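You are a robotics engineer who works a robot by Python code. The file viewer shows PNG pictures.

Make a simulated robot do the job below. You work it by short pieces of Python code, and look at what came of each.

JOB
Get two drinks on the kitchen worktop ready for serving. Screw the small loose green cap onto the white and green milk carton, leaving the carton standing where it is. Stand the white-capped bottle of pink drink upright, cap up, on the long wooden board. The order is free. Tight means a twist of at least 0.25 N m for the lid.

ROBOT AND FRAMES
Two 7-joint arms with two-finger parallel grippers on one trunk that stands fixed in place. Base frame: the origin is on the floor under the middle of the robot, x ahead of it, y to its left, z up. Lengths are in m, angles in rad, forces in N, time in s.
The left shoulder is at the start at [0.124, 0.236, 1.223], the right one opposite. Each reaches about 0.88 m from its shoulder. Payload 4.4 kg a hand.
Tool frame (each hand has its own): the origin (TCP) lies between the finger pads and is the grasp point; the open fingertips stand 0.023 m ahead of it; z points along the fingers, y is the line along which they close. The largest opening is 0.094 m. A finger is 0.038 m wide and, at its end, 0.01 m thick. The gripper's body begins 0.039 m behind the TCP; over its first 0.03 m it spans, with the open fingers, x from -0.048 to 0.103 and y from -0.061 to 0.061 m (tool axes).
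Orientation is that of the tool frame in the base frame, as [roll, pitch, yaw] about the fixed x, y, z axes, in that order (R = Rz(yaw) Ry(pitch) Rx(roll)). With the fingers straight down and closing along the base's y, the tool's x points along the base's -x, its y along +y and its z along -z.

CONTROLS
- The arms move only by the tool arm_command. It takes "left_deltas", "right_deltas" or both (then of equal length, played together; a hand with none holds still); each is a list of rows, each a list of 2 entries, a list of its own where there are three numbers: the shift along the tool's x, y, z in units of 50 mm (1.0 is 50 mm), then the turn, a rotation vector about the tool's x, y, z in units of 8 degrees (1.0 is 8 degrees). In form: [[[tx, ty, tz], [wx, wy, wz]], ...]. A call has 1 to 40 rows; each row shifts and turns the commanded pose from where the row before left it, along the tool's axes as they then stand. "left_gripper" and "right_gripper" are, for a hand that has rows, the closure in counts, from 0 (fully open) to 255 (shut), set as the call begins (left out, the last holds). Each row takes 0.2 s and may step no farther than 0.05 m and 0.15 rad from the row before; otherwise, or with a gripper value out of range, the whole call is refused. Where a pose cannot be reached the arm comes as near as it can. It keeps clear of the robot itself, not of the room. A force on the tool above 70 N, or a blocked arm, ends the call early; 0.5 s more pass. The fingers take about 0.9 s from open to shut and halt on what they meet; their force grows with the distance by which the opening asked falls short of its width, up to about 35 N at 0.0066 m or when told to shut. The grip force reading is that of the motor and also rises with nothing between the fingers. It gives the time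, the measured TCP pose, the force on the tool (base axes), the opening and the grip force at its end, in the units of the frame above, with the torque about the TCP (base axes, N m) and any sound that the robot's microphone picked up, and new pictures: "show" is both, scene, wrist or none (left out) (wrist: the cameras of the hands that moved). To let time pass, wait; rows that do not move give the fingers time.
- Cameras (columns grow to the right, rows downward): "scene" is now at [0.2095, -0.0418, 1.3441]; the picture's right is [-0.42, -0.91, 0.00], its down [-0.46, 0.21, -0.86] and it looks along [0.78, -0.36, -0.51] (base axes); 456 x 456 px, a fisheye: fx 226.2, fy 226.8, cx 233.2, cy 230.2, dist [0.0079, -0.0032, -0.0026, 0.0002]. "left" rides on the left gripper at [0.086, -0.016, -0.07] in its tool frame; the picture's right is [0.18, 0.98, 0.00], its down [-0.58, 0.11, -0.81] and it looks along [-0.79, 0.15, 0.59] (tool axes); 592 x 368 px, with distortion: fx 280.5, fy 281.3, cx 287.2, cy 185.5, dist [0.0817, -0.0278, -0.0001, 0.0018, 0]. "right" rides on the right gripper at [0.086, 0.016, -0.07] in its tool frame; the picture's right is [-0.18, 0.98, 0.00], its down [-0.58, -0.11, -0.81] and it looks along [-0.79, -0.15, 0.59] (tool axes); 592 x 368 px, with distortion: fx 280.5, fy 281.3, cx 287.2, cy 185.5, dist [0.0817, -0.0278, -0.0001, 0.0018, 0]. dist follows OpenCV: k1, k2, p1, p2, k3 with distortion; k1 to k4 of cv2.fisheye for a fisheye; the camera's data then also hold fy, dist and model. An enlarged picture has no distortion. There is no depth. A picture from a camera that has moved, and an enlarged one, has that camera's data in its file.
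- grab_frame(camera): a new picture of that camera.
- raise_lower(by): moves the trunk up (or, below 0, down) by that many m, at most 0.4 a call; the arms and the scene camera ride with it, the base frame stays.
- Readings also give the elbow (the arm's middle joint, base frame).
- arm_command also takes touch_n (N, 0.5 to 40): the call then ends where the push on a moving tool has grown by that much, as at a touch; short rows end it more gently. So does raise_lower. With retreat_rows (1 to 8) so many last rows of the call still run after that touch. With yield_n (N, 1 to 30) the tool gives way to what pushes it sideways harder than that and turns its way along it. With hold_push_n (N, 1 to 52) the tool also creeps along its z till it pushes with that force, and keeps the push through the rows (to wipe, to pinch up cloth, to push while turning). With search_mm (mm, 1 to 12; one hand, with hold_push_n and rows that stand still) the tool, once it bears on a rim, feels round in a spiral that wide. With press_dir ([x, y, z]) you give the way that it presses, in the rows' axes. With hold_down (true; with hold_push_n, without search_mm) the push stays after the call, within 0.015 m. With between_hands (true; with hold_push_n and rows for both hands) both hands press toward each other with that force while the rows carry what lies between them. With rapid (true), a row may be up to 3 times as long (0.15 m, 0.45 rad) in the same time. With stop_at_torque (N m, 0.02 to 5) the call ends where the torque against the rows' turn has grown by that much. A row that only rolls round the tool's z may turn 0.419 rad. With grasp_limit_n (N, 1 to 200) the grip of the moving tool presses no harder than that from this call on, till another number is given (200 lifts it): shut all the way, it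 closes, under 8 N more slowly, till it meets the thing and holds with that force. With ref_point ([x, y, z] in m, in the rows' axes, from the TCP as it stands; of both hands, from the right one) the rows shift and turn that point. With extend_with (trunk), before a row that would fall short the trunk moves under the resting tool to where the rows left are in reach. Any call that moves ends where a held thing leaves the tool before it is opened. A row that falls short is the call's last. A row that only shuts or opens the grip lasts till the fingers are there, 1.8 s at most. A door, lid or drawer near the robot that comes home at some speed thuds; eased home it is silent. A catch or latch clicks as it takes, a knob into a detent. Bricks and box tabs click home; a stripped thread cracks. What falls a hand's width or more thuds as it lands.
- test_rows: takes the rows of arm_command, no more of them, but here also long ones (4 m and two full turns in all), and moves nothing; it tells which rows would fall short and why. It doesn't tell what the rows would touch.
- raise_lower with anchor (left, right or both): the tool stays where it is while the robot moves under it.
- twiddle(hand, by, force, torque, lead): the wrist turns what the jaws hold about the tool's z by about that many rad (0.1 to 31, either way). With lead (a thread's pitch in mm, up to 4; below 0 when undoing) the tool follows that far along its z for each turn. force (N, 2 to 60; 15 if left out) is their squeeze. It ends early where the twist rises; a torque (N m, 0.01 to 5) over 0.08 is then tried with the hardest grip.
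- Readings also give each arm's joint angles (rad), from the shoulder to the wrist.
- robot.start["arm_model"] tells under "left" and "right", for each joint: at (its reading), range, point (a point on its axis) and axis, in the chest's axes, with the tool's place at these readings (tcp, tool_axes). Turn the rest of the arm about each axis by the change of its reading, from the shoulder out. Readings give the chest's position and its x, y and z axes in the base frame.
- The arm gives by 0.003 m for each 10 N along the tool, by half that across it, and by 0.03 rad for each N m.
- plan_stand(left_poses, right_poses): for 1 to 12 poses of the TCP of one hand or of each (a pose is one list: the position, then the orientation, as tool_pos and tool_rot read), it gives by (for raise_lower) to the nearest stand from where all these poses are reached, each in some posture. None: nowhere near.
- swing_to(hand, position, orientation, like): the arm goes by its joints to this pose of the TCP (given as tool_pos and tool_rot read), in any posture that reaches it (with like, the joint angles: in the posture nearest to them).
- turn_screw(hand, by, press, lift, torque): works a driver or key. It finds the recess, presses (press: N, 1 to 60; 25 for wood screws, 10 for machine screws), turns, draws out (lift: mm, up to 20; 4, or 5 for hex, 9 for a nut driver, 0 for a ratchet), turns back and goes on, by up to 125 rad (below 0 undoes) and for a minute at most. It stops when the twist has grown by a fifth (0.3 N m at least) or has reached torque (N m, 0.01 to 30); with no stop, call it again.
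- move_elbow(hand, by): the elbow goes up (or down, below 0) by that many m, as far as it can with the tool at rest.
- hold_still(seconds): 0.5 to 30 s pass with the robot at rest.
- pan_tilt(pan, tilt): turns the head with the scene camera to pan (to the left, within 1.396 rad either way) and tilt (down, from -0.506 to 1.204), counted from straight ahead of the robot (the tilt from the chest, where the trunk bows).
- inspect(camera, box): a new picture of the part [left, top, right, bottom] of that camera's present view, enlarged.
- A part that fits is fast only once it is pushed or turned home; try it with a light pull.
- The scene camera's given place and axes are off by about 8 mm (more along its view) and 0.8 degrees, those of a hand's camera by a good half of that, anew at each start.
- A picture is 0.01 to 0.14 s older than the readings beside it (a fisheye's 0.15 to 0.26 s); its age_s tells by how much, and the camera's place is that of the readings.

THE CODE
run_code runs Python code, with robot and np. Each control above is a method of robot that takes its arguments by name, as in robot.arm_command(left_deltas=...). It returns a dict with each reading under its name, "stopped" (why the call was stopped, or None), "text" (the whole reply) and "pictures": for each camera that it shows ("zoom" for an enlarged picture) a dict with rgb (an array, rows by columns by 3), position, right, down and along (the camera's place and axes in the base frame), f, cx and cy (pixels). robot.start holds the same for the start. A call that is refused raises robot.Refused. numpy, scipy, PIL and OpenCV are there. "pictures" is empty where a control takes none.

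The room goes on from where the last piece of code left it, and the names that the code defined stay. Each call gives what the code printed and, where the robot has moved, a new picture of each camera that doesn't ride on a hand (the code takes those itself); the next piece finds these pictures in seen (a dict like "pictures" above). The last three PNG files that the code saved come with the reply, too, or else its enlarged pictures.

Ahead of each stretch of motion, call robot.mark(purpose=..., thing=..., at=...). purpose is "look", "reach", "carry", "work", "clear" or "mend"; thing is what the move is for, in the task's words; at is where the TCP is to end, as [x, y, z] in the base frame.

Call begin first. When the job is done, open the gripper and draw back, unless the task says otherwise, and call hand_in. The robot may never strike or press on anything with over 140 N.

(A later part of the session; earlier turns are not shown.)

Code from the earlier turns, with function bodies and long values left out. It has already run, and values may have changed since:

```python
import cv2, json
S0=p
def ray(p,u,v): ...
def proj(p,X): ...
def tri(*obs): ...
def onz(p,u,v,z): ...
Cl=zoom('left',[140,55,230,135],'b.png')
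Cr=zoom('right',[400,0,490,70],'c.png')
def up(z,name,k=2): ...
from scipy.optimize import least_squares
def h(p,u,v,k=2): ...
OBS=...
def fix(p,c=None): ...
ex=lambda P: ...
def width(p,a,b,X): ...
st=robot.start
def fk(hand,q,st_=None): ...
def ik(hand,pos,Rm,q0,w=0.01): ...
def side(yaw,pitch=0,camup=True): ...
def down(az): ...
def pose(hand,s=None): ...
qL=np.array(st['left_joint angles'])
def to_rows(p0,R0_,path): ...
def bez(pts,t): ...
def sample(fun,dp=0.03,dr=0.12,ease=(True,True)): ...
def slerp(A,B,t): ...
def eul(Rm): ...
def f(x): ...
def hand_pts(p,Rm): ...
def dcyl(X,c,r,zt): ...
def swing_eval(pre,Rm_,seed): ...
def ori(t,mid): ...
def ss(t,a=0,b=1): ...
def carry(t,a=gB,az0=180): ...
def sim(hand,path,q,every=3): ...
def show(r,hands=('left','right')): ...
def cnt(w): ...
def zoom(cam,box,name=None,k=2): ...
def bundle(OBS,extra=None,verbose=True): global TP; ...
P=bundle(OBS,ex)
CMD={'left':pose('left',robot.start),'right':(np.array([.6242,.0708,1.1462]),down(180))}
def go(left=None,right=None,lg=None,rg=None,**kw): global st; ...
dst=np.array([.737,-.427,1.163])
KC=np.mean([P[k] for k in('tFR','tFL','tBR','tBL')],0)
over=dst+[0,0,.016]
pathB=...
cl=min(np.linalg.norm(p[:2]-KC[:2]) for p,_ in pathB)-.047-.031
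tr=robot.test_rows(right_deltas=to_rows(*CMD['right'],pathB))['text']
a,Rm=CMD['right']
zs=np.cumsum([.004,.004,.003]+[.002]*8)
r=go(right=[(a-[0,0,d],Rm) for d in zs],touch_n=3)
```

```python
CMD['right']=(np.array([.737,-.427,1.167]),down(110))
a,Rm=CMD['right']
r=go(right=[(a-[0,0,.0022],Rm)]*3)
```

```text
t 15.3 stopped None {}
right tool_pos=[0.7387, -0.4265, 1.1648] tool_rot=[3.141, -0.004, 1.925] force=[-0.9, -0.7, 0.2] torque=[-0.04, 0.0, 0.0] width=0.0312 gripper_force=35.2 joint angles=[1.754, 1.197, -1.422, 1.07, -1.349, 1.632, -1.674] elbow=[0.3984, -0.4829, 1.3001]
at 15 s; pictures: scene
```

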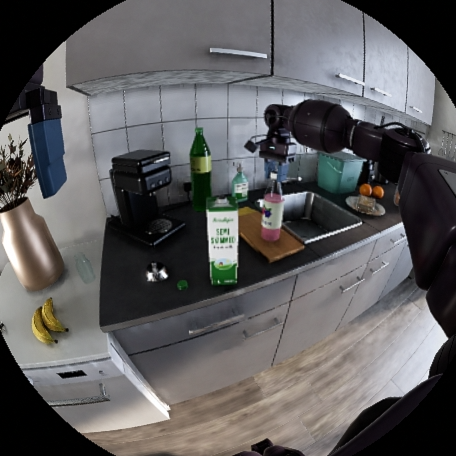

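```python
BP=np.array([.7387,-.4265])
RK=side(70.5,6,True);gK=np.array([KC[0],KC[1],1.022])-0.012*RK[:,2];preK=gK-0.07*RK[:,2]
a,Ra=CMD['right']
def fC(t): return (bez([a,a+[0,0,.10],[.62,-.42,1.25],[.57,-.39,1.17],preK-0.06*RK[:,2]+[0,0,.02],preK],t),slerp(Ra,RK,ss(t,.15,.95)))
pathC=sample(fC,0.02,0.09)
def hand_dense(p,Rm,w=.094):
    L=[[x,y,z] for x in(-.04,0,.04) for y in np.linspace(-.061,.061,5) for z in(-.039,-.07,-.1)]+[[x,s*(w/2+d),z] for x in(-.019,0,.019) for s in(-1,1) for d in(0,.012) for z in(.023,0,-.02)]+[[x,y,z] for x in(.07,.11) for y in(-.04,0,.04) for z in (-.05,-.1)]+[[.055*np.cos(k),.055*np.sin(k),z] for k in np.linspace(0,6.28,9) for z in(-.13,-.16,-.2)]
    return np.array(L)@Rm.T+p
q=np.array(st['right_joint angles'])
for i,(p,Rm) in enumerate(pathC):
    q,e=ik('right',p,Rm,q,0.03)
    if i%2==0: print(i,p,q.round(2),'bottle',round(dcyl(hand_dense(p,Rm),BP,.031,1.164),3),'carton',round(dcyl(hand_dense(p,Rm),KC[:2],.046,1.155),3))
print(len(pathC),robot.test_rows(right_deltas=to_rows(a,Ra,pathC+[(gK,RK)]))['text'])
CAP=P['cap'].copy();NECK=P['neck'].copy()
AZ=435
l0,Rl0=CMD['left'];preC=np.array([CAP[0],CAP[1],1.0])
def fL(t): return (bez([l0,[.52,.02,1.30],[.64,-.06,1.2],preC+[0,0,.07],preC],t),down(180+(AZ-180)*np.sin(min(t/.75,1)*np.pi/2)))
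pathL=sample(fL,0.035,0.148)
q=qL.copy()
for i,(p,Rm) in enumerate(pathL):
    q,e=ik('left',p,Rm,q,0.03)
    if i%3==0 or i==len(pathL)-1: print(i,p,q.round(2),fk('left',q)[2][3],'carton',round(dcyl(hand_dense(p,Rm,.05),KC[:2],.046,1.155),3))
print(len(pathL),robot.test_rows(left_deltas=to_rows(l0,Rl0,pathL[:40]))['text'])
nk=lambda z:np.array([NECK[0],NECK[1],z])
full=pathL[2::3]+[(preC,down(AZ)),(preC-[0,0,.054],down(AZ)),(preC+[0,0,.19],down(AZ)),(nk(1.195),down(AZ+15)),(nk(1.175),down(AZ+15))]+[(nk(1.172),down(az)) for az in range(AZ-15,119,-30)]
print(len(full),robot.test_rows(left_deltas=to_rows(l0,Rl0,full))['text'])
for p,Rm in full[-14:-9]:
    q,e=ik('left',p,Rm,q,0.01);print(p,q.round(2),e)
```

```text
0 [ 0.7368 -0.427   1.1714] [ 1.76  1.2  -1.42  1.07 -1.35  1.64 -1.67] bottle 0.014 carton 0.099
2 [ 0.7278 -0.4262  1.2027] [ 1.81  1.22 -1.41  1.09 -1.34  1.69 -1.66] bottle 0.017 carton 0.12
4 [ 0.6967 -0.422   1.2246] [ 1.83  1.31 -1.39  1.22 -1.29  1.71 -1.58] bottle 0.038 carton 0.136
6 [ 0.6649 -0.4149  1.2217] [ 1.78  1.42 -1.35  1.35 -1.14  1.65 -1.48] bottle 0.034 carton 0.138
8 [ 0.6441 -0.408   1.2102] [ 1.71  1.5  -1.32  1.44 -1.    1.54 -1.43] bottle 0.025 carton 0.124
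10 [ 0.6285 -0.4007  1.1953] [ 1.63  1.57 -1.3   1.52 -0.85  1.41 -1.41] bottle 0.026 carton 0.113
12 [ 0.6166 -0.3926  1.1779] [ 1.54  1.62 -1.29  1.58 -0.7   1.28 -1.43] bottle 0.035 carton 0.103
14 [ 0.6077 -0.3836  1.1582] [ 1.45  1.66 -1.29  1.64 -0.53  1.14 -1.49] bottle 0.044 carton 0.094
16 [ 0.6017 -0.3732  1.1362] [ 1.35  1.67 -1.28  1.69 -0.34  1.01 -1.59] bottle 0.052 carton 0.087
18 [ 0.599  -0.3604  1.1111] [ 1.23  1.66 -1.26  1.73 -0.12  0.91 -1.74] bottle 0.059 carton 0.08
20 [ 0.6004 -0.343   1.081 ] [ 1.1   1.61 -1.22  1.75  0.1   0.84 -1.92] bottle 0.063 carton 0.068
22 [ 0.6075 -0.3195  1.0502] [ 1.    1.52 -1.17  1.75  0.23  0.78 -2.05] bottle 0.068 carton 0.05
24 [ 0.6153 -0.2987  1.0331] [ 1.    1.46 -1.17  1.74  0.24  0.74 -2.08] bottle 0.067 carton 0.032
26 every row is in reach
0 [0.3834 0.0738 1.3287] [ 1.95  0.93 -0.77  2.12 -0.92  1.91 -1.27] [0.4401 0.3888 1.3566] carton 0.339
3 [0.4064 0.0643 1.3229] [ 1.98  0.94 -0.87  2.07 -0.96  1.87 -0.96] [0.4354 0.3894 1.3669] carton 0.317
6 [0.4319 0.0531 1.3146] [ 2.03  0.94 -0.98  2.02 -1.    1.81 -0.61] [0.4327 0.3854 1.3767] carton 0.292
9 [0.4569 0.0412 1.3044] [ 2.06  0.93 -1.09  1.96 -1.03  1.76 -0.25] [0.4323 0.3776 1.3849] carton 0.265
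12 [0.4815 0.0287 1.2921] [ 2.1   0.91 -1.19  1.89 -1.06  1.71  0.12] [0.4337 0.3667 1.3916] carton 0.229
15 [0.5057 0.0155 1.2776] [ 2.12  0.88 -1.28  1.83 -1.08  1.65  0.5 ] [0.4365 0.3528 1.3965] carton 0.207
18 [0.5297 0.0015 1.2603] [ 2.15  0.83 -1.37  1.76 -1.09  1.59  0.88] [0.4407 0.3362 1.3994] carton 0.179
21 [ 0.5534 -0.0134  1.2397] [ 2.16  0.78 -1.46  1.68 -1.09  1.53  1.26] [0.446  0.3165 1.3999] carton 0.149
24 [ 0.5772 -0.0297  1.2142] [ 2.17  0.72 -1.54  1.6  -1.09  1.47  1.64] [0.4526 0.2934 1.3966] carton 0.122
27 [ 0.6016 -0.0484  1.1806] [ 2.16  0.64 -1.63  1.51 -1.09  1.4   2.03] [0.4609 0.2656 1.3872] carton 0.085
30 [ 0.6299 -0.0742  1.1225] [ 2.12  0.51 -1.72  1.37 -1.09  1.31  2.41] [0.4737 0.2262 1.3599] carton 0.045
33 [ 0.6486 -0.0991  1.0295] [ 2.01  0.37 -1.78  1.23 -1.15  1.21  2.46] [0.4878 0.188  1.3013] carton 0.02
35 [ 0.6495 -0.1013  1.    ] [ 1.97  0.34 -1.8   1.21 -1.17  1.18  2.46] [0.4903 0.1821 1.2834] carton 0.017
36 every row is in reach
28 left hand would fall short: row 16, 17, 18, 28 (row 16: the arm would meet the robot's body; short by 0.036 m and 0.087 rad; the last pose is in reach with the trunk moved by -0.1 m; with extend_with the robot looks for a place from which the rows are in reach)
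[ 0.6495 -0.1013  1.19  ] [ 2.19  0.44 -1.67  1.15 -1.02  1.45  2.39] 4.619908547627583e-05
[ 0.6439 -0.2169  1.195 ] [ 2.22  0.06 -1.66  0.65 -0.97  1.57  2.57] 0.00020410085108101597
[ 0.6439 -0.2169  1.175 ] [ 2.2   0.07 -1.67  0.69 -0.98  1.53  2.58] 1.8856738454480985e-05
[ 0.6439 -0.2169  1.172 ] [ 2.18  0.07 -1.63  0.69 -1.03  1.54  2.07] 8.209406197041468e-05
[ 0.6439 -0.2169  1.172 ] [ 2.16  0.07 -1.58  0.69 -1.07  1.55  1.56] 8.560642528176107e-05
at 15 s; pictures: scene
```

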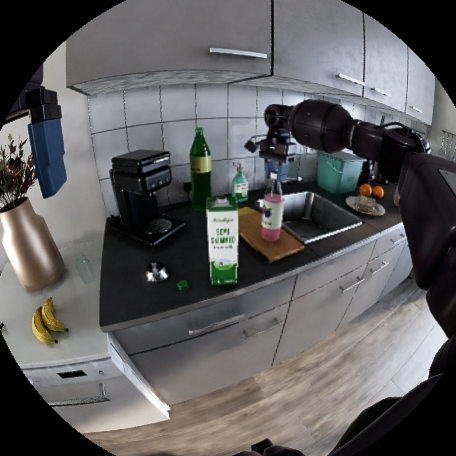

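```python
base=pathL[2::3]+[(preC,down(AZ)),(preC-[0,0,.054],down(AZ)),(preC+[0,0,.19],down(AZ))]
for a0 in (442,435,428,420):
    azs=list(range(400,179,-40))+[170,160,150,145,140,135,130,125]
    full=base+[(nk(1.195),down(a0)),(nk(1.175),down(a0))]+[(nk(1.172),down(az)) for az in azs]
    print(a0,len(full),robot.test_rows(left_deltas=to_rows(l0,Rl0,full))['text'])
print(list(zip(range(18,40),azs)))
```

```text
442 31 left hand would fall short: row 16, 17, 18 (row 16: the arm would meet the robot's body; short by 0.036 m and 0.035 rad; the last pose is in reach with the trunk moved by -0.1 m; with extend_with the robot looks for a place from which the rows are in reach)
435 31 left hand would fall short: row 16, 17, 18 (row 16: the arm would meet the robot's body; short by 0.038 m and 0.0 rad; the last pose is in reach with the trunk moved by -0.1 m; with extend_with the robot looks for a place from which the rows are in reach)
428 31 left hand would fall short: row 16, 17, 18 (row 16: the arm would meet the robot's body; short by 0.038 m and 0.035 rad; the last pose is in reach with the trunk moved by -0.1 m; with extend_with the robot looks for a place from which the rows are in reach)
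420 31 left hand would fall short: row 16, 17, 18 (row 16: the arm would meet the robot's body; short by 0.038 m and 0.087 rad; the last pose is in reach with the trunk moved by -0.1 m; with extend_with the robot looks for a place from which the rows are in reach)
[(18, 400), (19, 360), (20, 320), (21, 280), (22, 240), (23, 200), (24, 170), (25, 160), (26, 150), (27, 145), (28, 140), (29, 135), (30, 130), (31, 125)]
at 15 s; pictures: scene
```

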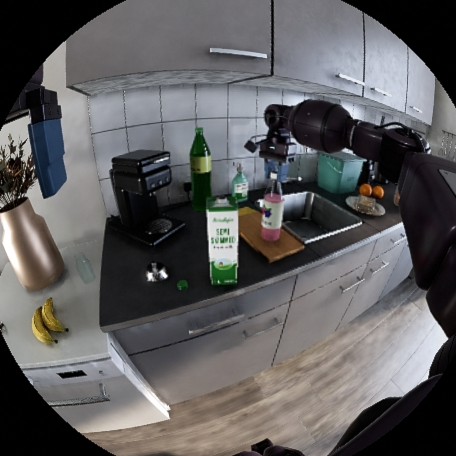

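```python
AZ=431
preC=np.array([CAP[0],CAP[1]+.003,1.04])
def fL(t): return (bez([l0,[.52,.03,1.30],[.64,-.05,1.21],preC+[0,.005,.06],preC],t),down(180+(AZ-180)*np.sin(min(t/.8,1)*np.pi/2)))
pathL=sample(fL,0.03,0.148);print(len(pathL))
robot.mark(purpose='clear',thing='white-capped bottle of pink drink',at=(a+[0,0,.05]).tolist())
r=go(right=[CMD['right']],rg=cnt(.06))
n=len(pathL)
pc=sample(fC,0.015,0.065);print(len(pc))
pc=pc if len(pc)<=n else pathC
tr=robot.test_rows(left_deltas=to_rows(*CMD['left'],pathL),right_deltas=to_rows(*CMD['right'],pc+[pc[-1]]*(n-len(pc))))['text'];print(tr)
if 'every row' in tr and r['right_width']>.055:
    robot.mark(purpose='reach',thing='small green cap (left hand) and milk carton (right hand)',at=[float(CAP[0]),float(CAP[1]),0.946])
    r=go(left=pathL,right=pc,lg=cnt(.048),rg=0,show='wrist')
    stB=r;L4=r['pictures']['left'];R4=r['pictures']['right']
    up(L4,'a.png');up(R4,'b.png');S4=zoom('scene',[130,130,310,310],'c.png')
```

```text
35
t 17.1 stopped None {}
right tool_pos=[0.739, -0.4267, 1.1649] tool_rot=[-3.14, -0.005, 1.924] force=[-1.0, 0.9, -0.3] torque=[-0.01, -0.02, 0.01] width=0.0604 gripper_force=0.1 joint angles=[1.754, 1.196, -1.422, 1.066, -1.349, 1.634, -1.676] elbow=[0.3971, -0.4805, 1.2968]
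35
every row is in reach
t 24.6 stopped None {}
left tool_pos=[0.6489, -0.1005, 1.0398] tool_rot=[-3.138, -0.002, 1.243] force=[0.6, -0.6, 0.4] torque=[0.0, 0.0, 0.0] width=0.0486 gripper_force=0.1 joint angles=[2.065, 0.368, -1.848, 1.229, -1.058, 1.182, 2.354] elbow=[0.4844, 0.1797, 1.3208]
right tool_pos=[0.6161, -0.2916, 1.0297] tool_rot=[3.128, -1.467, 1.245] force=[0.2, -0.5, 1.2] torque=[0.01, 0.02, 0.0] width=0.094 gripper_force=0.1 joint angles=[0.972, 1.436, -1.14, 1.735, 0.209, 0.726, -2.058] elbow=[0.2711, -0.581, 1.1817]
at 25 s; pictures: scene, a.png, b.png, c.png
```

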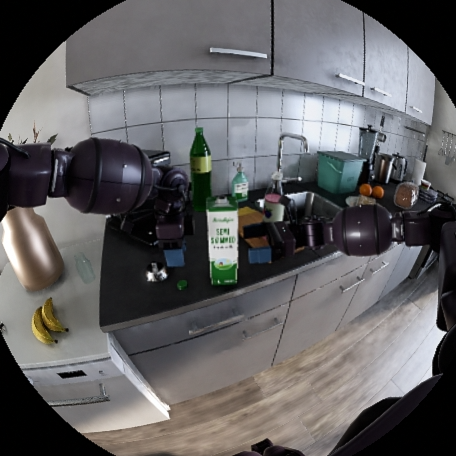

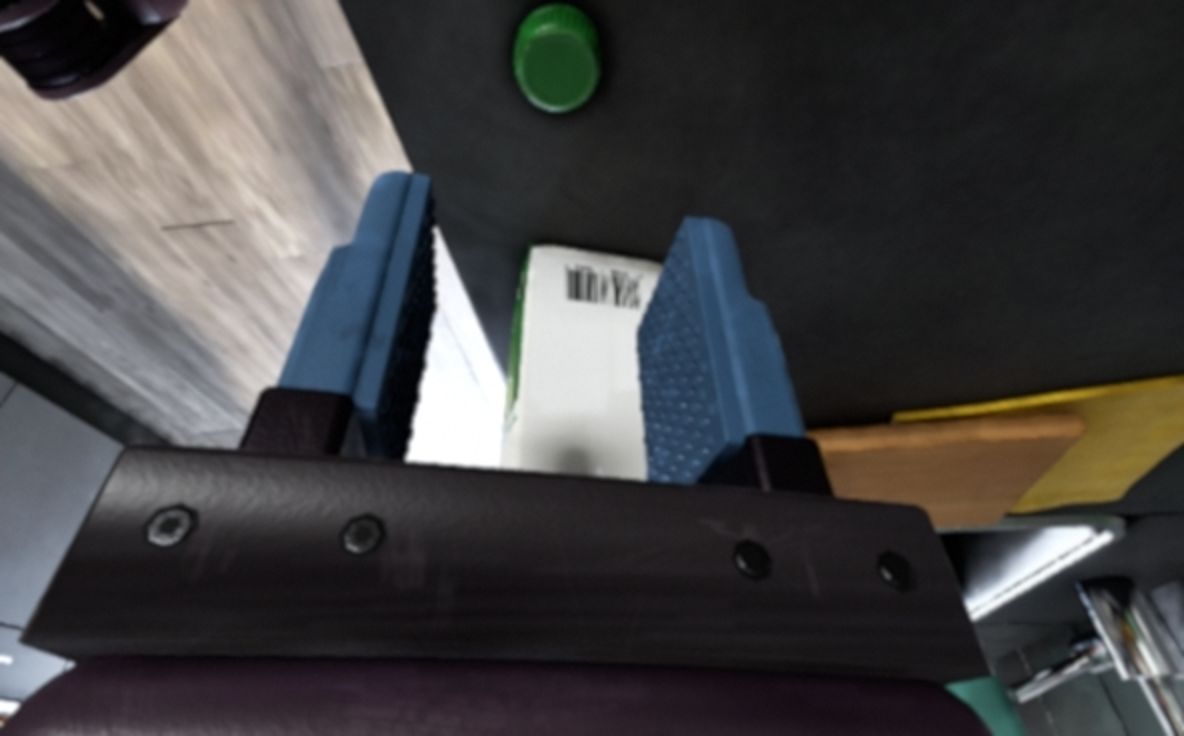

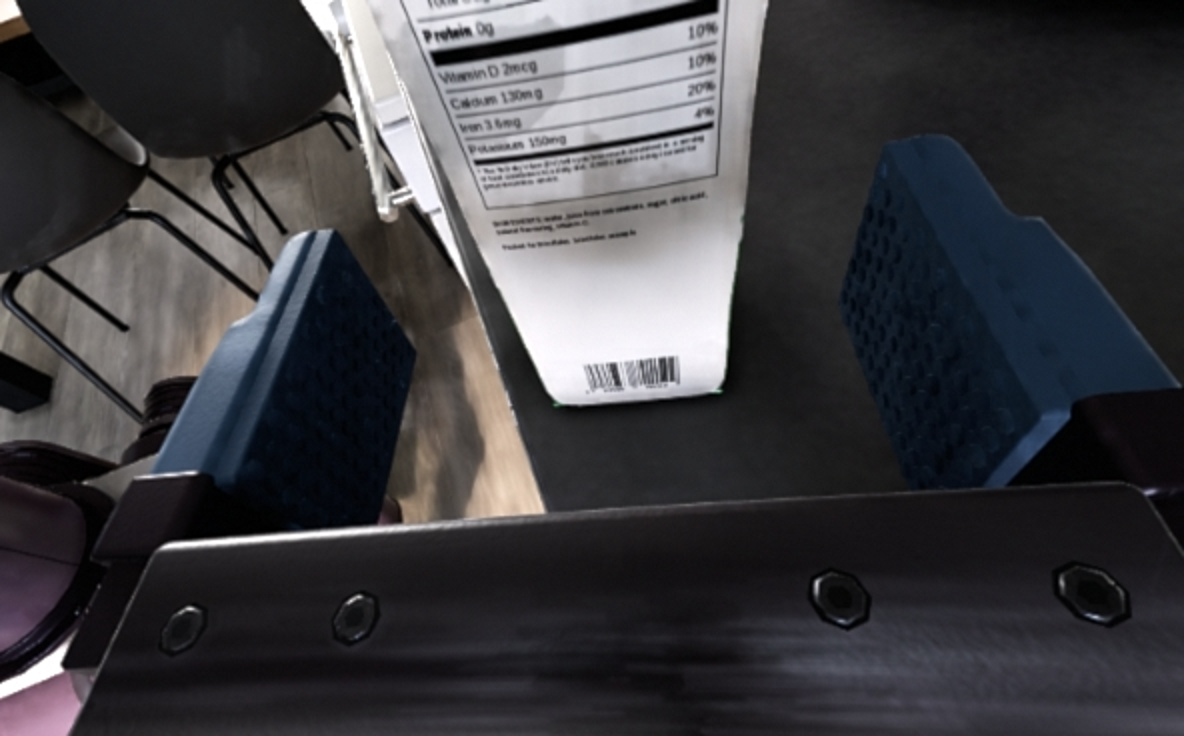

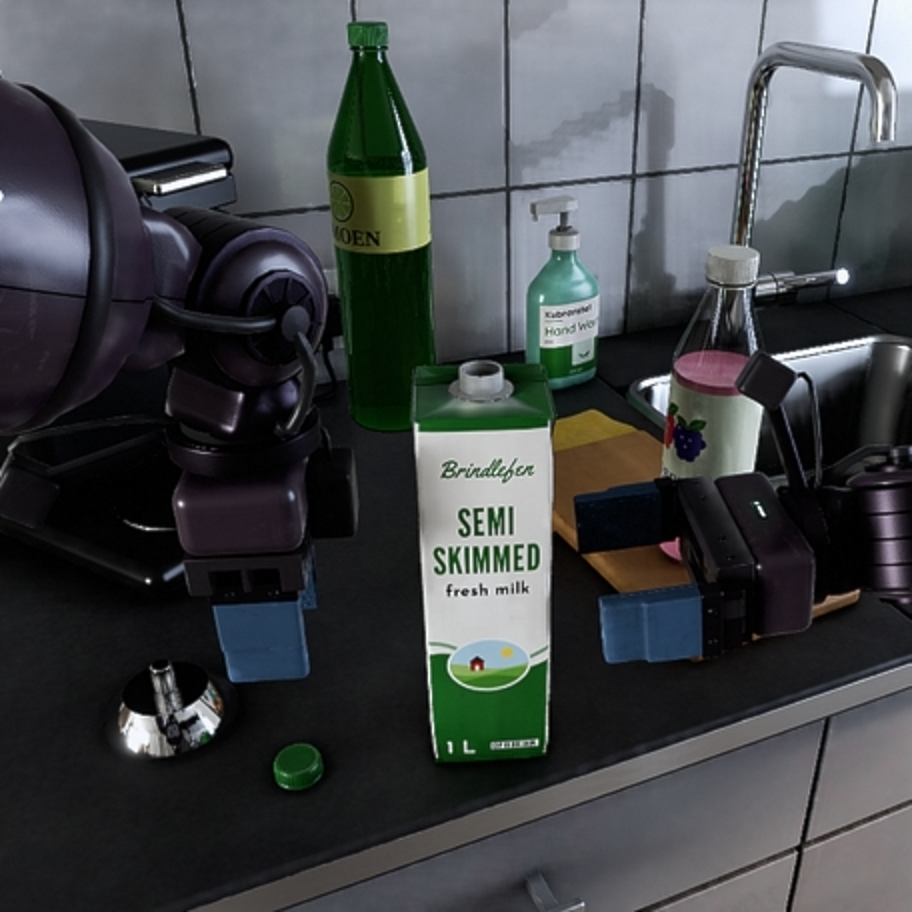

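```python
C4=zoom('left',[235,0,325,62],'a.png');C4s=zoom('scene',[166,268,198,300],'b.png')
K4=zoom('right',[255,150,385,220],'c.png')
base=[(preC-[0,0,.094],down(AZ)),(preC+[0,0,.15],down(AZ))]
for a0 in (455,431):
    azs=list(range(400,179,-40))+[160,140,125,115]
    full=base+[(nk(1.195),down(a0)),(nk(1.175),down(a0))]+[(nk(1.170),down(az)) for az in azs]
    print(a0,len(full),robot.test_rows(left_deltas=to_rows(*CMD['left'],full))['text'])
print(stB['text'])
```

```text
455 14 left hand would fall short: row 3, 14 (row 3: the arm would meet the robot's body; short by 0.01 m and 0.035 rad; the last pose is in reach with the trunk moved by -0.1 m; with extend_with the robot looks for a place from which the rows are in reach)
431 14 left hand would fall short: row 3, 14 (row 3: the arm would meet the robot's body; short by 0.01 m and 0.0 rad; the last pose is in reach with the trunk moved by -0.1 m; with extend_with the robot looks for a place from which the rows are in reach)
t: 24.6
left_tool_pos: [0.6489, -0.1005, 1.0398]
left_tool_rot: [-3.138, -0.002, 1.243]
left_force: [0.6, -0.6, 0.4]
left_torque: [0.0, 0.0, 0.0]
left_width: 0.0486
left_gripper_force: 0.1
left_joint angles: [2.065, 0.368, -1.848, 1.229, -1.058, 1.182, 2.354]
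left_elbow: [0.4844, 0.1797, 1.3208]
right_tool_pos: [0.6161, -0.2916, 1.0297]
right_tool_rot: [3.128, -1.467, 1.245]
right_force: [0.2, -0.5, 1.2]
right_torque: [0.01, 0.02, 0.0]
right_width: 0.094
right_gripper_force: 0.1
right_joint angles: [0.972, 1.436, -1.14, 1.735, 0.209, 0.726, -2.058]
right_elbow: [0.2711, -0.581, 1.1817]
left joints allow a turn about the tool's z of: [5.411, -0.698]
right joints allow a turn about the tool's z of: [5.585, -1.92]
trunk travel left (down, up): [-0.211, 0.178]
chest position: [0.0785, 0.0008, 1.2026]
chest axes: [[0.9821, 0.0, -0.1884], [0.0, 1.0, 0.0], [0.1884, 0.0, 0.9821]]
head pan, tilt: [-0.435, 0.536]
at 25 s; pictures: scene, a.png, b.png, c.png
```

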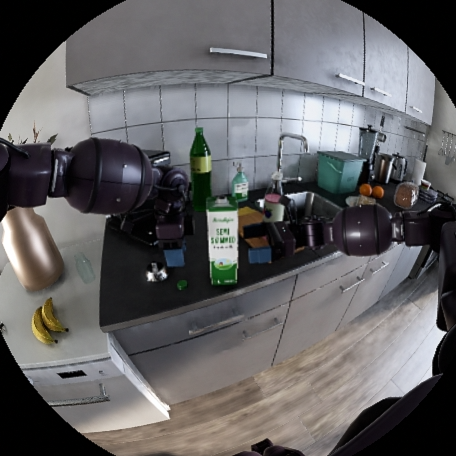

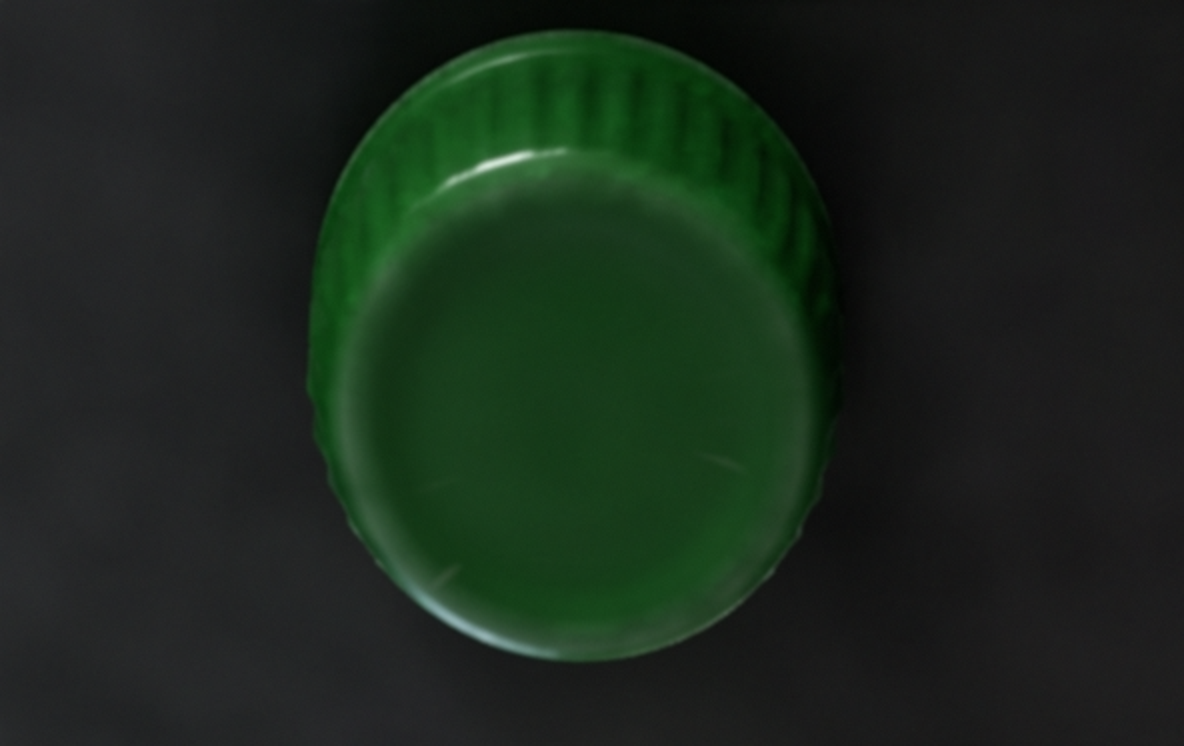

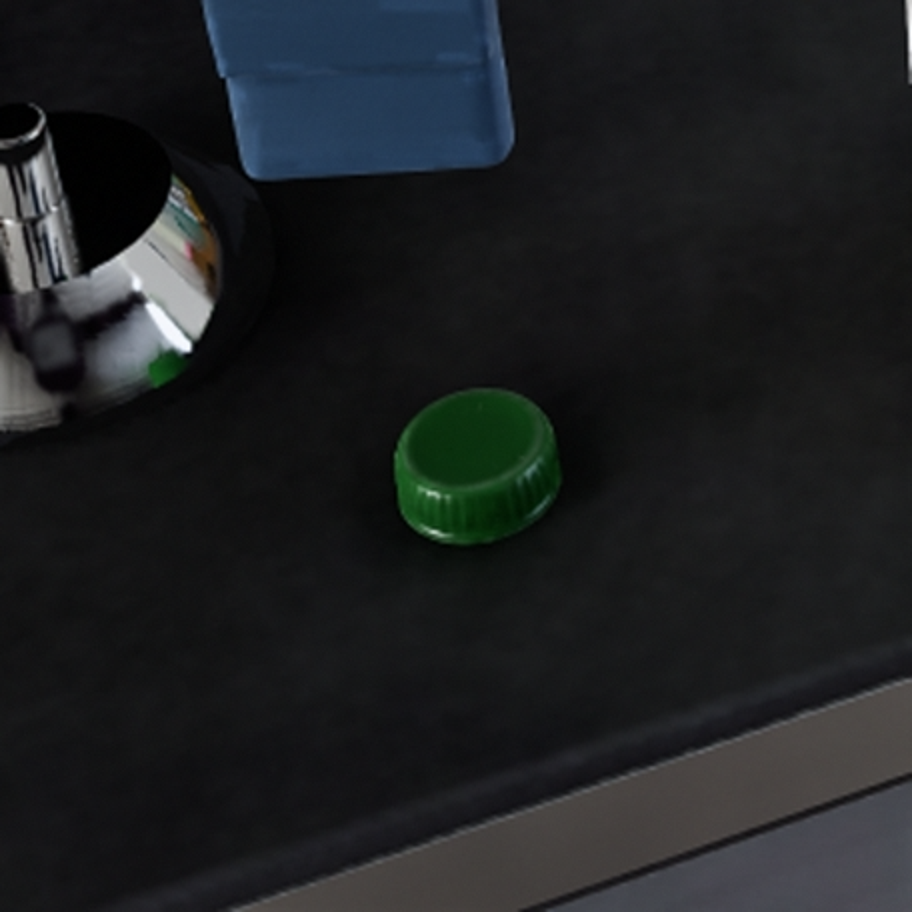

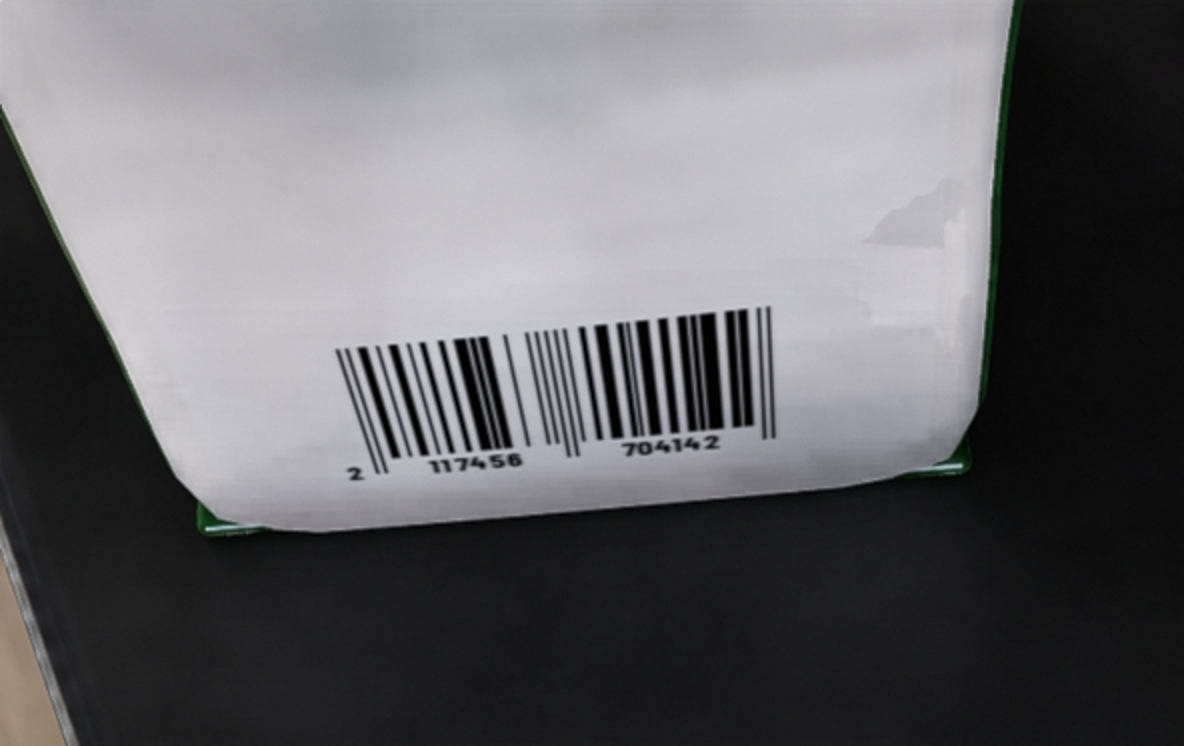

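```python
OBS['cap']+=[h(C4,576,410),h(C4s,474,440)]
OBS['bR']+=[h(K4,200,532),]
OBS['bL']+=[h(L4,531,247)]
P=bundle(OBS,ex)
from scipy.spatial import ConvexHull
def outline(z,seed):
    im=cv2.GaussianBlur(z['rgb'].astype(np.float32),(0,0),.8);m=((im[...,1]-np.maximum(im[...,0],im[...,2]))>7).astype(np.uint8)
    m=cv2.morphologyEx(m,cv2.MORPH_OPEN,np.ones((3,3)))
    n,lab=cv2.connectedComponents(m);m=(lab==lab[int(seed[1]),int(seed[0])])
    return np.argwhere(m)[:,::-1].astype(float)
ang=np.linspace(0,2*np.pi,48,endpoint=False);D=np.stack([np.cos(ang),np.sin(ang)],1)
th=np.linspace(0,2*np.pi,120);ring=np.stack([np.cos(th),np.sin(th),0*th],1)
views=[(C4,(288,205)),(C4s,(237,220)),(Cr,(243,156)),(Cl,(210,131))]
sup=[(outline(z,s)@D.T).max(0) for z,s in views]
def capmodel(x): return np.concatenate([x[:3]+ring*x[3],x[:3]+ring*x[3]*.985+[0,0,x[4]-.002],x[:3]+ring*(x[3]-.002)+[0,0,x[4]]])
def f(x): return np.concatenate([((proj(fix(z),capmodel(x))@D.T).max(0)-s)/z['f']*1000 for (z,_),s in zip(views,sup)])
s=least_squares(f,[.6495,-.1013,.921,.0135,.012],x_scale=.01);print('cap bottom centre, r, h',s.x,np.abs(s.fun).reshape(4,-1).mean(1));CF=s.x
print('carton bottom',onz(fix(K4),*h(K4,200,532)[1:],P['bR'][2]),onz(fix(K4),*h(K4,968,470)[1:],P['bR'][2]))
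NECK=P['neck'].copy()
gC=np.array([CF[0],CF[1],.946])
for top in (1.19,1.186):
    pathD=sample(lambda t:(bez([gC,gC+[0,.005,.2],gC+[0,.01,.27],[.648,-.14,1.225],nk(top+.015),nk(top)],t),down(431+20*ss(t,.5,1))),0.03)
    print(len(pathD),robot.test_rows(left_deltas=to_rows(*CMD['left'],[(gC,down(431))]+pathD))['text'])
```

```text
scene [-0.0001 -0.0055  0.0016 -0.0056  0.0012 -0.0048] [0.0011 0.0011 0.0007 0.002  0.0019 0.0017]
left [ 0.0058 -0.0011  0.0004 -0.005  -0.0031  0.0005] [0.0001 0.0004 0.0005 0.001  0.0008 0.0011]
right [-0.0075 -0.0009  0.0113  0.0109  0.0035 -0.008 ] [0.0001 0.0004 0.0005 0.0011 0.0012 0.0012]
tool [ 0.0181  0.0006  0.0228  0.0263 -0.0478  0.0212  0.0387] [0.2, 1.0, 2.8, 1.5, 1.3, 1.0, 2.1, 1.2, 0.9, 0.5, 1.2, 1.4, 3.1, 1.2, 0.6, 1.4, 1.0, 0.6, 0.3, 0.8, 0.3, 0.7, 0.8]
neck [ 0.6439 -0.2161  1.1531] [0.0007 0.0005 0.0007] [0.9, 0.8, 0.4]
cap [ 0.6492 -0.0998  0.9309] [0.0003 0.0004 0.0007] [2.2, 0.2, 2.2, 1.3, 3.5, 3.0]
sun [ 0.6079 -0.2138  1.0021] [0.0007 0.0005 0.001 ] [1.3, 0.6, 0.1]
door [ 0.6135 -0.1982  0.9922] [0.0006 0.0005 0.0008] [0.8, 0.8, 0.3, 0.4]
bR [ 0.6016 -0.2351  0.9229] [0.0004 0.0004 0.0006] [1.5, 0.7, 0.5, 0.8]
bL [ 0.6239 -0.1746  0.9225] [0.0005 0.0005 0.0007] [1.3, 0.4, 0.4, 0.2]
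tFR [ 0.6035 -0.2381  1.1405] [0.0006 0.0005 0.0007] [1.7, 0.4, 1.2]
tFL [ 0.6259 -0.1732  1.1403] [0.0008 0.0005 0.0008] [0.2, 0.1]
tBR [ 0.6625 -0.2586  1.1423] [0.0008 0.0006 0.0008] [2.0, 0.3, 0.7]
tBL [ 0.6854 -0.195   1.1423] [0.0012 0.0005 0.001 ] [0.3, 0.2]
Lc [ 0.6165 -0.19    0.9308] [0.0008 0.0005 0.0012] [1.0, 0.3, 0.6]
Itop [ 0.6078 -0.2165  1.0929] [0.0006 0.0005 0.0007] [0.5, 0.2, 0.1]
bd1 [ 0.6382 -0.3598  0.9312] [0.0011 0.0011 0.0018] [5.1, 0.7, 3.4]
bd2 [ 0.6474 -0.5025  0.9339] [0.0019 0.0017 0.0027] [1.9, 0.8]
bd3 [ 0.9246 -0.4876  0.9382] [0.0022 0.0017 0.0018] [0.6, 0.6, 0.8]
cloth [ 1.0082 -0.4811  0.9253] [0.0028 0.0019 0.0021] [0.7, 0.4, 0.5]
funnel [ 0.7289 -0.0407  0.9617] [0.0019 0.0006 0.002 ] [0.6, 0.9, 0.3]
btop [0.6224 0.0696 1.1461] [0.0006 0.0002 0.0007] [0.7, 1.5, 1.3, 0.6]
corner [0.582  0.1339 0.922 ] [0.0015 0.0007 0.0018] [0.5, 0.5]
banana [0.6393 0.2598 0.8692] [0.0033 0.0022 0.0042] [0.1, 0.3]
liq [0.622  0.0696 1.0664] [0.0025 0.0007 0.0021] [0.8, 1.0]
cap bottom centre, r, h [ 0.6491 -0.0998  0.9208  0.0136  0.0112] [1.0143 0.6992 0.5979 1.7552]
carton bottom [ 0.6015 -0.2349  0.9229] [ 0.662  -0.2571  0.9229]
15 left hand would fall short: row 15, 16 (row 15: the arm would meet the robot's body; short by 0.007 m and 0.035 rad; the last pose is in reach with the trunk moved by -0.1 m; with extend_with the robot looks for a place from which the rows are in reach)
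15 left hand would fall short: row 15, 16 (row 15: the arm would meet the robot's body; short by 0.007 m and 0.035 rad; the last pose is in reach with the trunk moved by -0.1 m; with extend_with the robot looks for a place from which the rows are in reach)
at 25 s; pictures: scene
```

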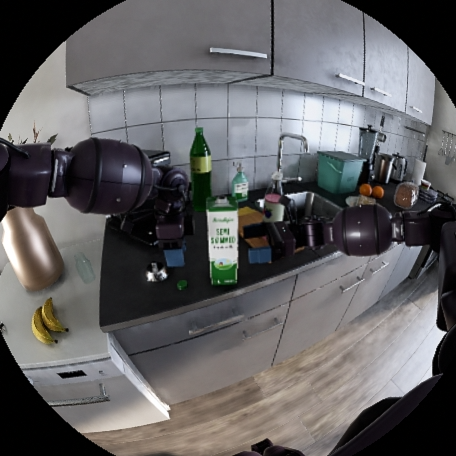

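```python
for z in (1.12,1.16,1.175,1.185,1.2):
    out=[]
    for dy in (0,-.01,-.02,-.03):
        pth=[(preC+[0,0,.12],down(431)),(nk(z)+[0,.04,0],down(440)),(nk(z)+[0,dy,0],down(440)),(nk(z)+[0,dy,0],down(440))]
        out.append(robot.test_rows(left_deltas=to_rows(*CMD['left'],pth))['text'][:130])
    print(z,*out,sep='\n   ')
lp=[list(nk(z))+eul(down(az)) for z,az in((1.195,440),(1.17,440),(1.17,300),(1.17,130))]+[list(gC)+eul(down(431))]
print(robot.plan_stand(left_poses=lp,right_poses=[list(gK)+eul(RK)])['text'])
lp=[list(nk(1.195)+[0,-.03,0])+eul(down(440))]
print(robot.plan_stand(left_poses=lp,right_poses=[list(gK)+eul(RK)])['text'])
```

```text
1.12
   every row is in reach
   every row is in reach
   left hand would fall short: row 3, 4 (row 3: the arm would meet the robot's body; short by 0.01 m and 0.0 rad; the last pose is in
   left hand would fall short: row 3, 4 (row 3: the arm would meet the robot's body; short by 0.024 m and 0.0 rad; the last pose is i
1.16
   every row is in reach
   left hand would fall short: row 3, 4 (row 3: the arm would meet the robot's body; short by 0.012 m and 0.0 rad; the last pose is i
   left hand would fall short: row 3, 4 (row 3: the arm would meet the robot's body; short by 0.021 m and 0.0 rad; the last pose is i
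   left hand would fall short: row 3, 4 (row 3: the arm would meet the robot's body; short by 0.036 m and 0.0 rad; the last pose is i
1.175
   left hand would fall short: row 3 (row 3: the arm would meet the robot's body; short by 0.01 m and 0.0 rad; the last pose is in re
   left hand would fall short: row 3, 4 (row 3: the arm would meet the robot's body; short by 0.012 m and 0.0 rad; the last pose is i
   left hand would fall short: row 3, 4 (row 3: the arm would meet the robot's body; short by 0.031 m and 0.0 rad; the last pose is i
   left hand would fall short: row 3, 4 (row 3: the arm would meet the robot's body; short by 0.036 m and 0.0 rad; the last pose is i
1.185
   left hand would fall short: row 3, 4 (row 3: the arm would meet the robot's body; short by 0.01 m and 0.0 rad; the last pose is in
   left hand would fall short: row 3, 4 (row 3: the arm would meet the robot's body; short by 0.025 m and 0.0 rad; the last pose is i
   left hand would fall short: row 3, 4 (row 3: the arm would meet the robot's body; short by 0.031 m and 0.0 rad; the last pose is i
   left hand would fall short: row 3, 4 (row 3: the arm would meet the robot's body; short by 0.036 m and 0.0 rad; the last pose is i
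1.2
   left hand would fall short: row 3, 4 (row 3: the arm would meet the robot's body; short by 0.01 m and 0.0 rad; the last pose is in
   left hand would fall short: row 3, 4 (row 3: the arm would meet the robot's body; short by 0.025 m and 0.0 rad; the last pose is i
   left hand would fall short: row 3, 4 (row 3: the arm would meet the robot's body; short by 0.031 m and 0.0 rad; the last pose is i
   left hand would fall short: row 3, 4 (row 3: the arm would meet the robot's body; short by 0.047 m and 0.0 rad; the last pose is i
by: -0.1
by: None
at 25 s; pictures: scene
```

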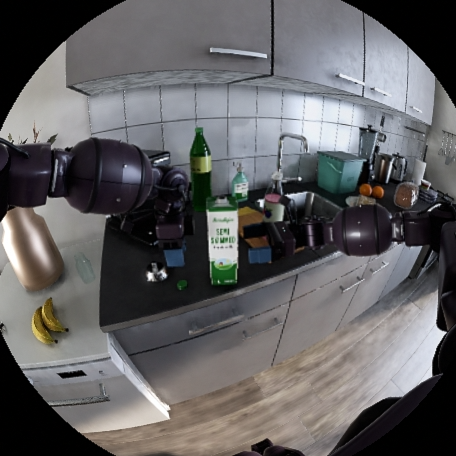

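```python
for z in (1.185,1.17):
    for az in (440,300,150):
        print(z,az,[(dy,robot.plan_stand(left_poses=[list(nk(z)+[0,dy,0])+eul(down(az))])['by']) for dy in (.01,.005,0,-.005,-.01,-.015,-.02,-.03,-.04)])
print('vase',onz(fix(S0),*h(S0,125,870,3)[1:],.86))
for seed in ([2.2,.07,-1.67,.69,-.98,1.53,2.5],[2.0,.1,-1.2,.7,-1.4,1.7,2.4],[1.85,.1,-.8,.7,-1.8,1.8,2.4]):
    q,e=ik('left',nk(1.185),down(440),np.array(seed));print(q.round(3),fk('left',q)[2][3])
```

```text
1.185 440 [(0.01, -0.1), (0.005, -0.1), (0, -0.1), (-0.005, -0.1), (-0.01, -0.1), (-0.015, -0.1), (-0.02, -0.1), (-0.03, None), (-0.04, None)]
1.185 300 [(0.01, -0.1), (0.005, -0.1), (0, -0.1), (-0.005, -0.1), (-0.01, -0.1), (-0.015, -0.1), (-0.02, -0.1), (-0.03, None), (-0.04, None)]
1.185 150 [(0.01, -0.1), (0.005, -0.1), (0, -0.1), (-0.005, -0.1), (-0.01, -0.1), (-0.015, -0.1), (-0.02, None), (-0.03, None), (-0.04, None)]
1.17 440 [(0.01, -0.1), (0.005, -0.1), (0, -0.1), (-0.005, -0.1), (-0.01, -0.1), (-0.015, -0.1), (-0.02, -0.1), (-0.03, None), (-0.04, None)]
1.17 300 [(0.01, -0.1), (0.005, -0.1), (0, -0.1), (-0.005, -0.1), (-0.01, -0.1), (-0.015, -0.1), (-0.02, -0.1), (-0.03, None), (-0.04, None)]
1.17 150 [(0.01, -0.1), (0.005, -0.1), (0, -0.1), (-0.005, -0.1), (-0.01, -0.1), (-0.015, -0.1), (-0.02, -0.1), (-0.03, None), (-0.04, None)]
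vase [0.8586 0.412  0.86  ]
[ 2.207  0.069 -1.655  0.674 -0.983  1.549  2.403] [0.4368 0.062  1.3371]
[ 2.056  0.049 -1.23   0.672 -1.434  1.707  2.463] [0.4513 0.0679 1.2958]
[ 1.941 -0.02  -0.858  0.668 -1.835  1.854  2.453] [0.4529 0.0597 1.2586]
at 25 s; pictures: scene
```

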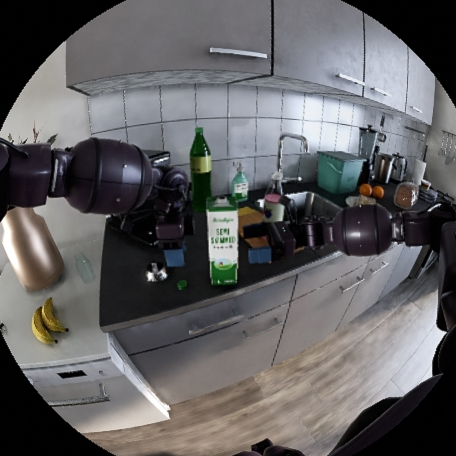

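```python
robot.mark(purpose='reach',thing='small green cap (left hand) and milk carton (right hand)',at=gC.tolist())
st=robot.raise_lower(by=-0.1,anchor='both');print(st['text'])
CMD['left']=pose('left');CMD['right']=pose('right')
S5=zoom('scene',[100,100,330,330],'a.png')
azs=list(range(400,179,-40))+[160,140,125]
full=[(gC,down(431))]+pathD+[(nk(1.172),down(451))]+[(nk(1.170),down(az)) for az in azs]
print(len(pathD),len(full),robot.test_rows(left_deltas=to_rows(*CMD['left'],full))['text'])
```

```text
t: 26.9
left_tool_pos: [0.6491, -0.1002, 1.0415]
left_tool_rot: [-3.14, 0.001, 1.24]
left_force: [0.1, -0.1, 0.0]
left_torque: [0.04, -0.02, -0.02]
left_width: 0.0486
left_gripper_force: 0.1
left_joint angles: [2.545, 0.593, -1.773, 1.536, -1.047, 1.285, 2.564]
left_elbow: [0.5416, 0.221, 1.2872]
right_tool_pos: [0.616, -0.2915, 1.0298]
right_tool_rot: [-3.103, -1.465, 1.193]
right_force: [0.1, 0.4, -0.8]
right_torque: [-0.02, -0.02, 0.02]
right_width: 0.094
right_gripper_force: 0.0
right_joint angles: [1.133, 1.873, -0.925, 2.075, 0.436, 0.684, -2.087]
right_elbow: [0.2806, -0.5981, 1.1805]
trunk travel left (down, up): [-0.111, 0.278]
chest position: [0.1581, -0.0001, 1.102]
chest axes: [[0.8716, 0.0, -0.4901], [0.0, 1.0, 0.0001], [0.4901, -0.0001, 0.8716]]
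head pan, tilt: [-0.435, 0.536]
15 26 every row is in reach
at 27 s; pictures: scene, a.png
```

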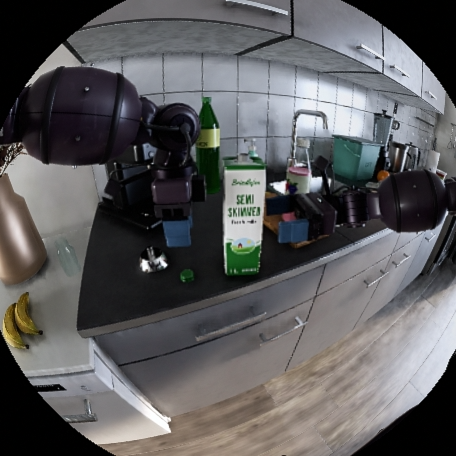

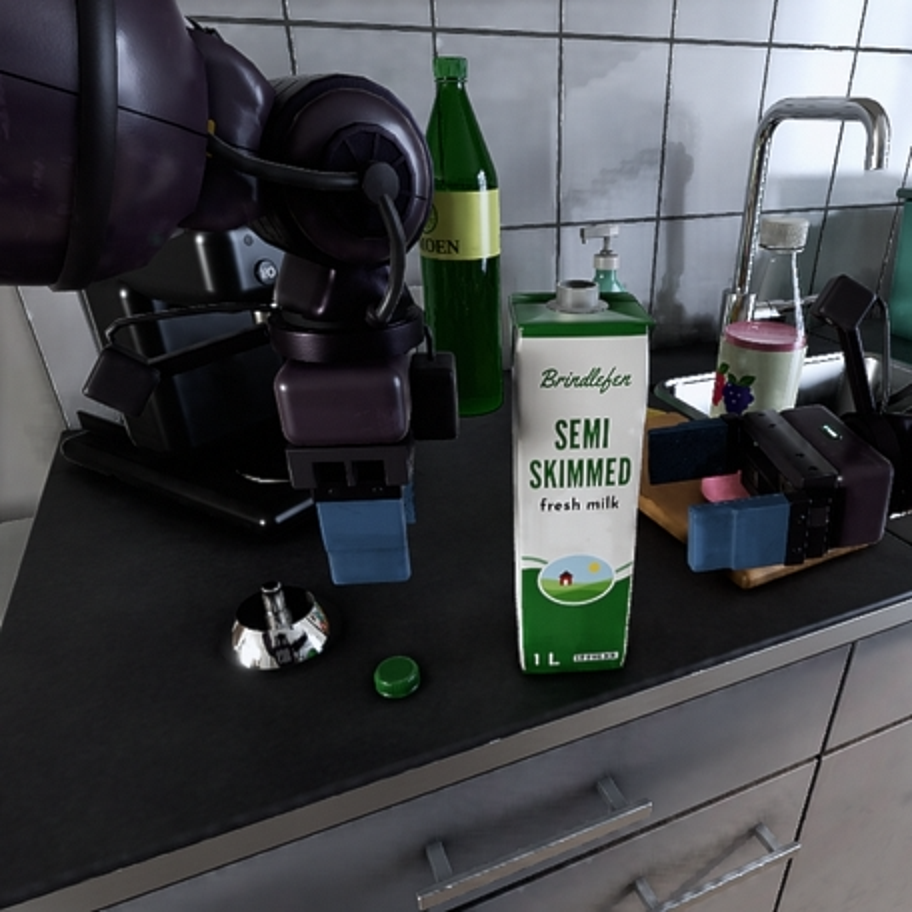

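```python
KC=np.array([.6437,-.216]);RK=side(70,6,True);gK=np.array([KC[0],KC[1],1.022])-0.011*RK[:,2]
gC=np.array([.6491,-.0995,.9468])
a,Ra=CMD['left'];b,Rb=CMD['right']
pl=sample(lambda t:(bez([a,gC],t),slerp(Ra,down(431),t)),0.018)
pr=sample(lambda t:(bez([b,gK],t),slerp(Rb,RK,t)),0.014)
r=go(left=pl,right=pr,lg=cnt(.042),show='wrist')
up(r['pictures']['left'],'a.png');up(r['pictures']['right'],'b.png');S6=zoom('scene',[160,245,215,300],'c.png')
```

```text
t 28.8 stopped None {}
left tool_pos=[0.6495, -0.0986, 0.9474] tool_rot=[-3.14, -0.001, 1.24] force=[-0.1, -0.3, -0.7] torque=[-0.03, -0.03, -0.02] width=0.0425 gripper_force=0.2 joint angles=[2.431, 0.541, -1.843, 1.566, -1.157, 1.147, 2.616] elbow=[0.5609, 0.2073, 1.241]
right tool_pos=[0.6424, -0.2254, 1.0221] tool_rot=[-3.1, -1.472, 1.185] force=[0.5, -0.3, 0.1] torque=[0.01, 0.03, -0.05] width=0.094 gripper_force=0.1 joint angles=[1.223, 1.684, -0.908, 2.096, 0.302, 0.464, -1.967] elbow=[0.3303, -0.5907, 1.1297]
at 29 s; pictures: scene, a.png, b.png, c.png
```

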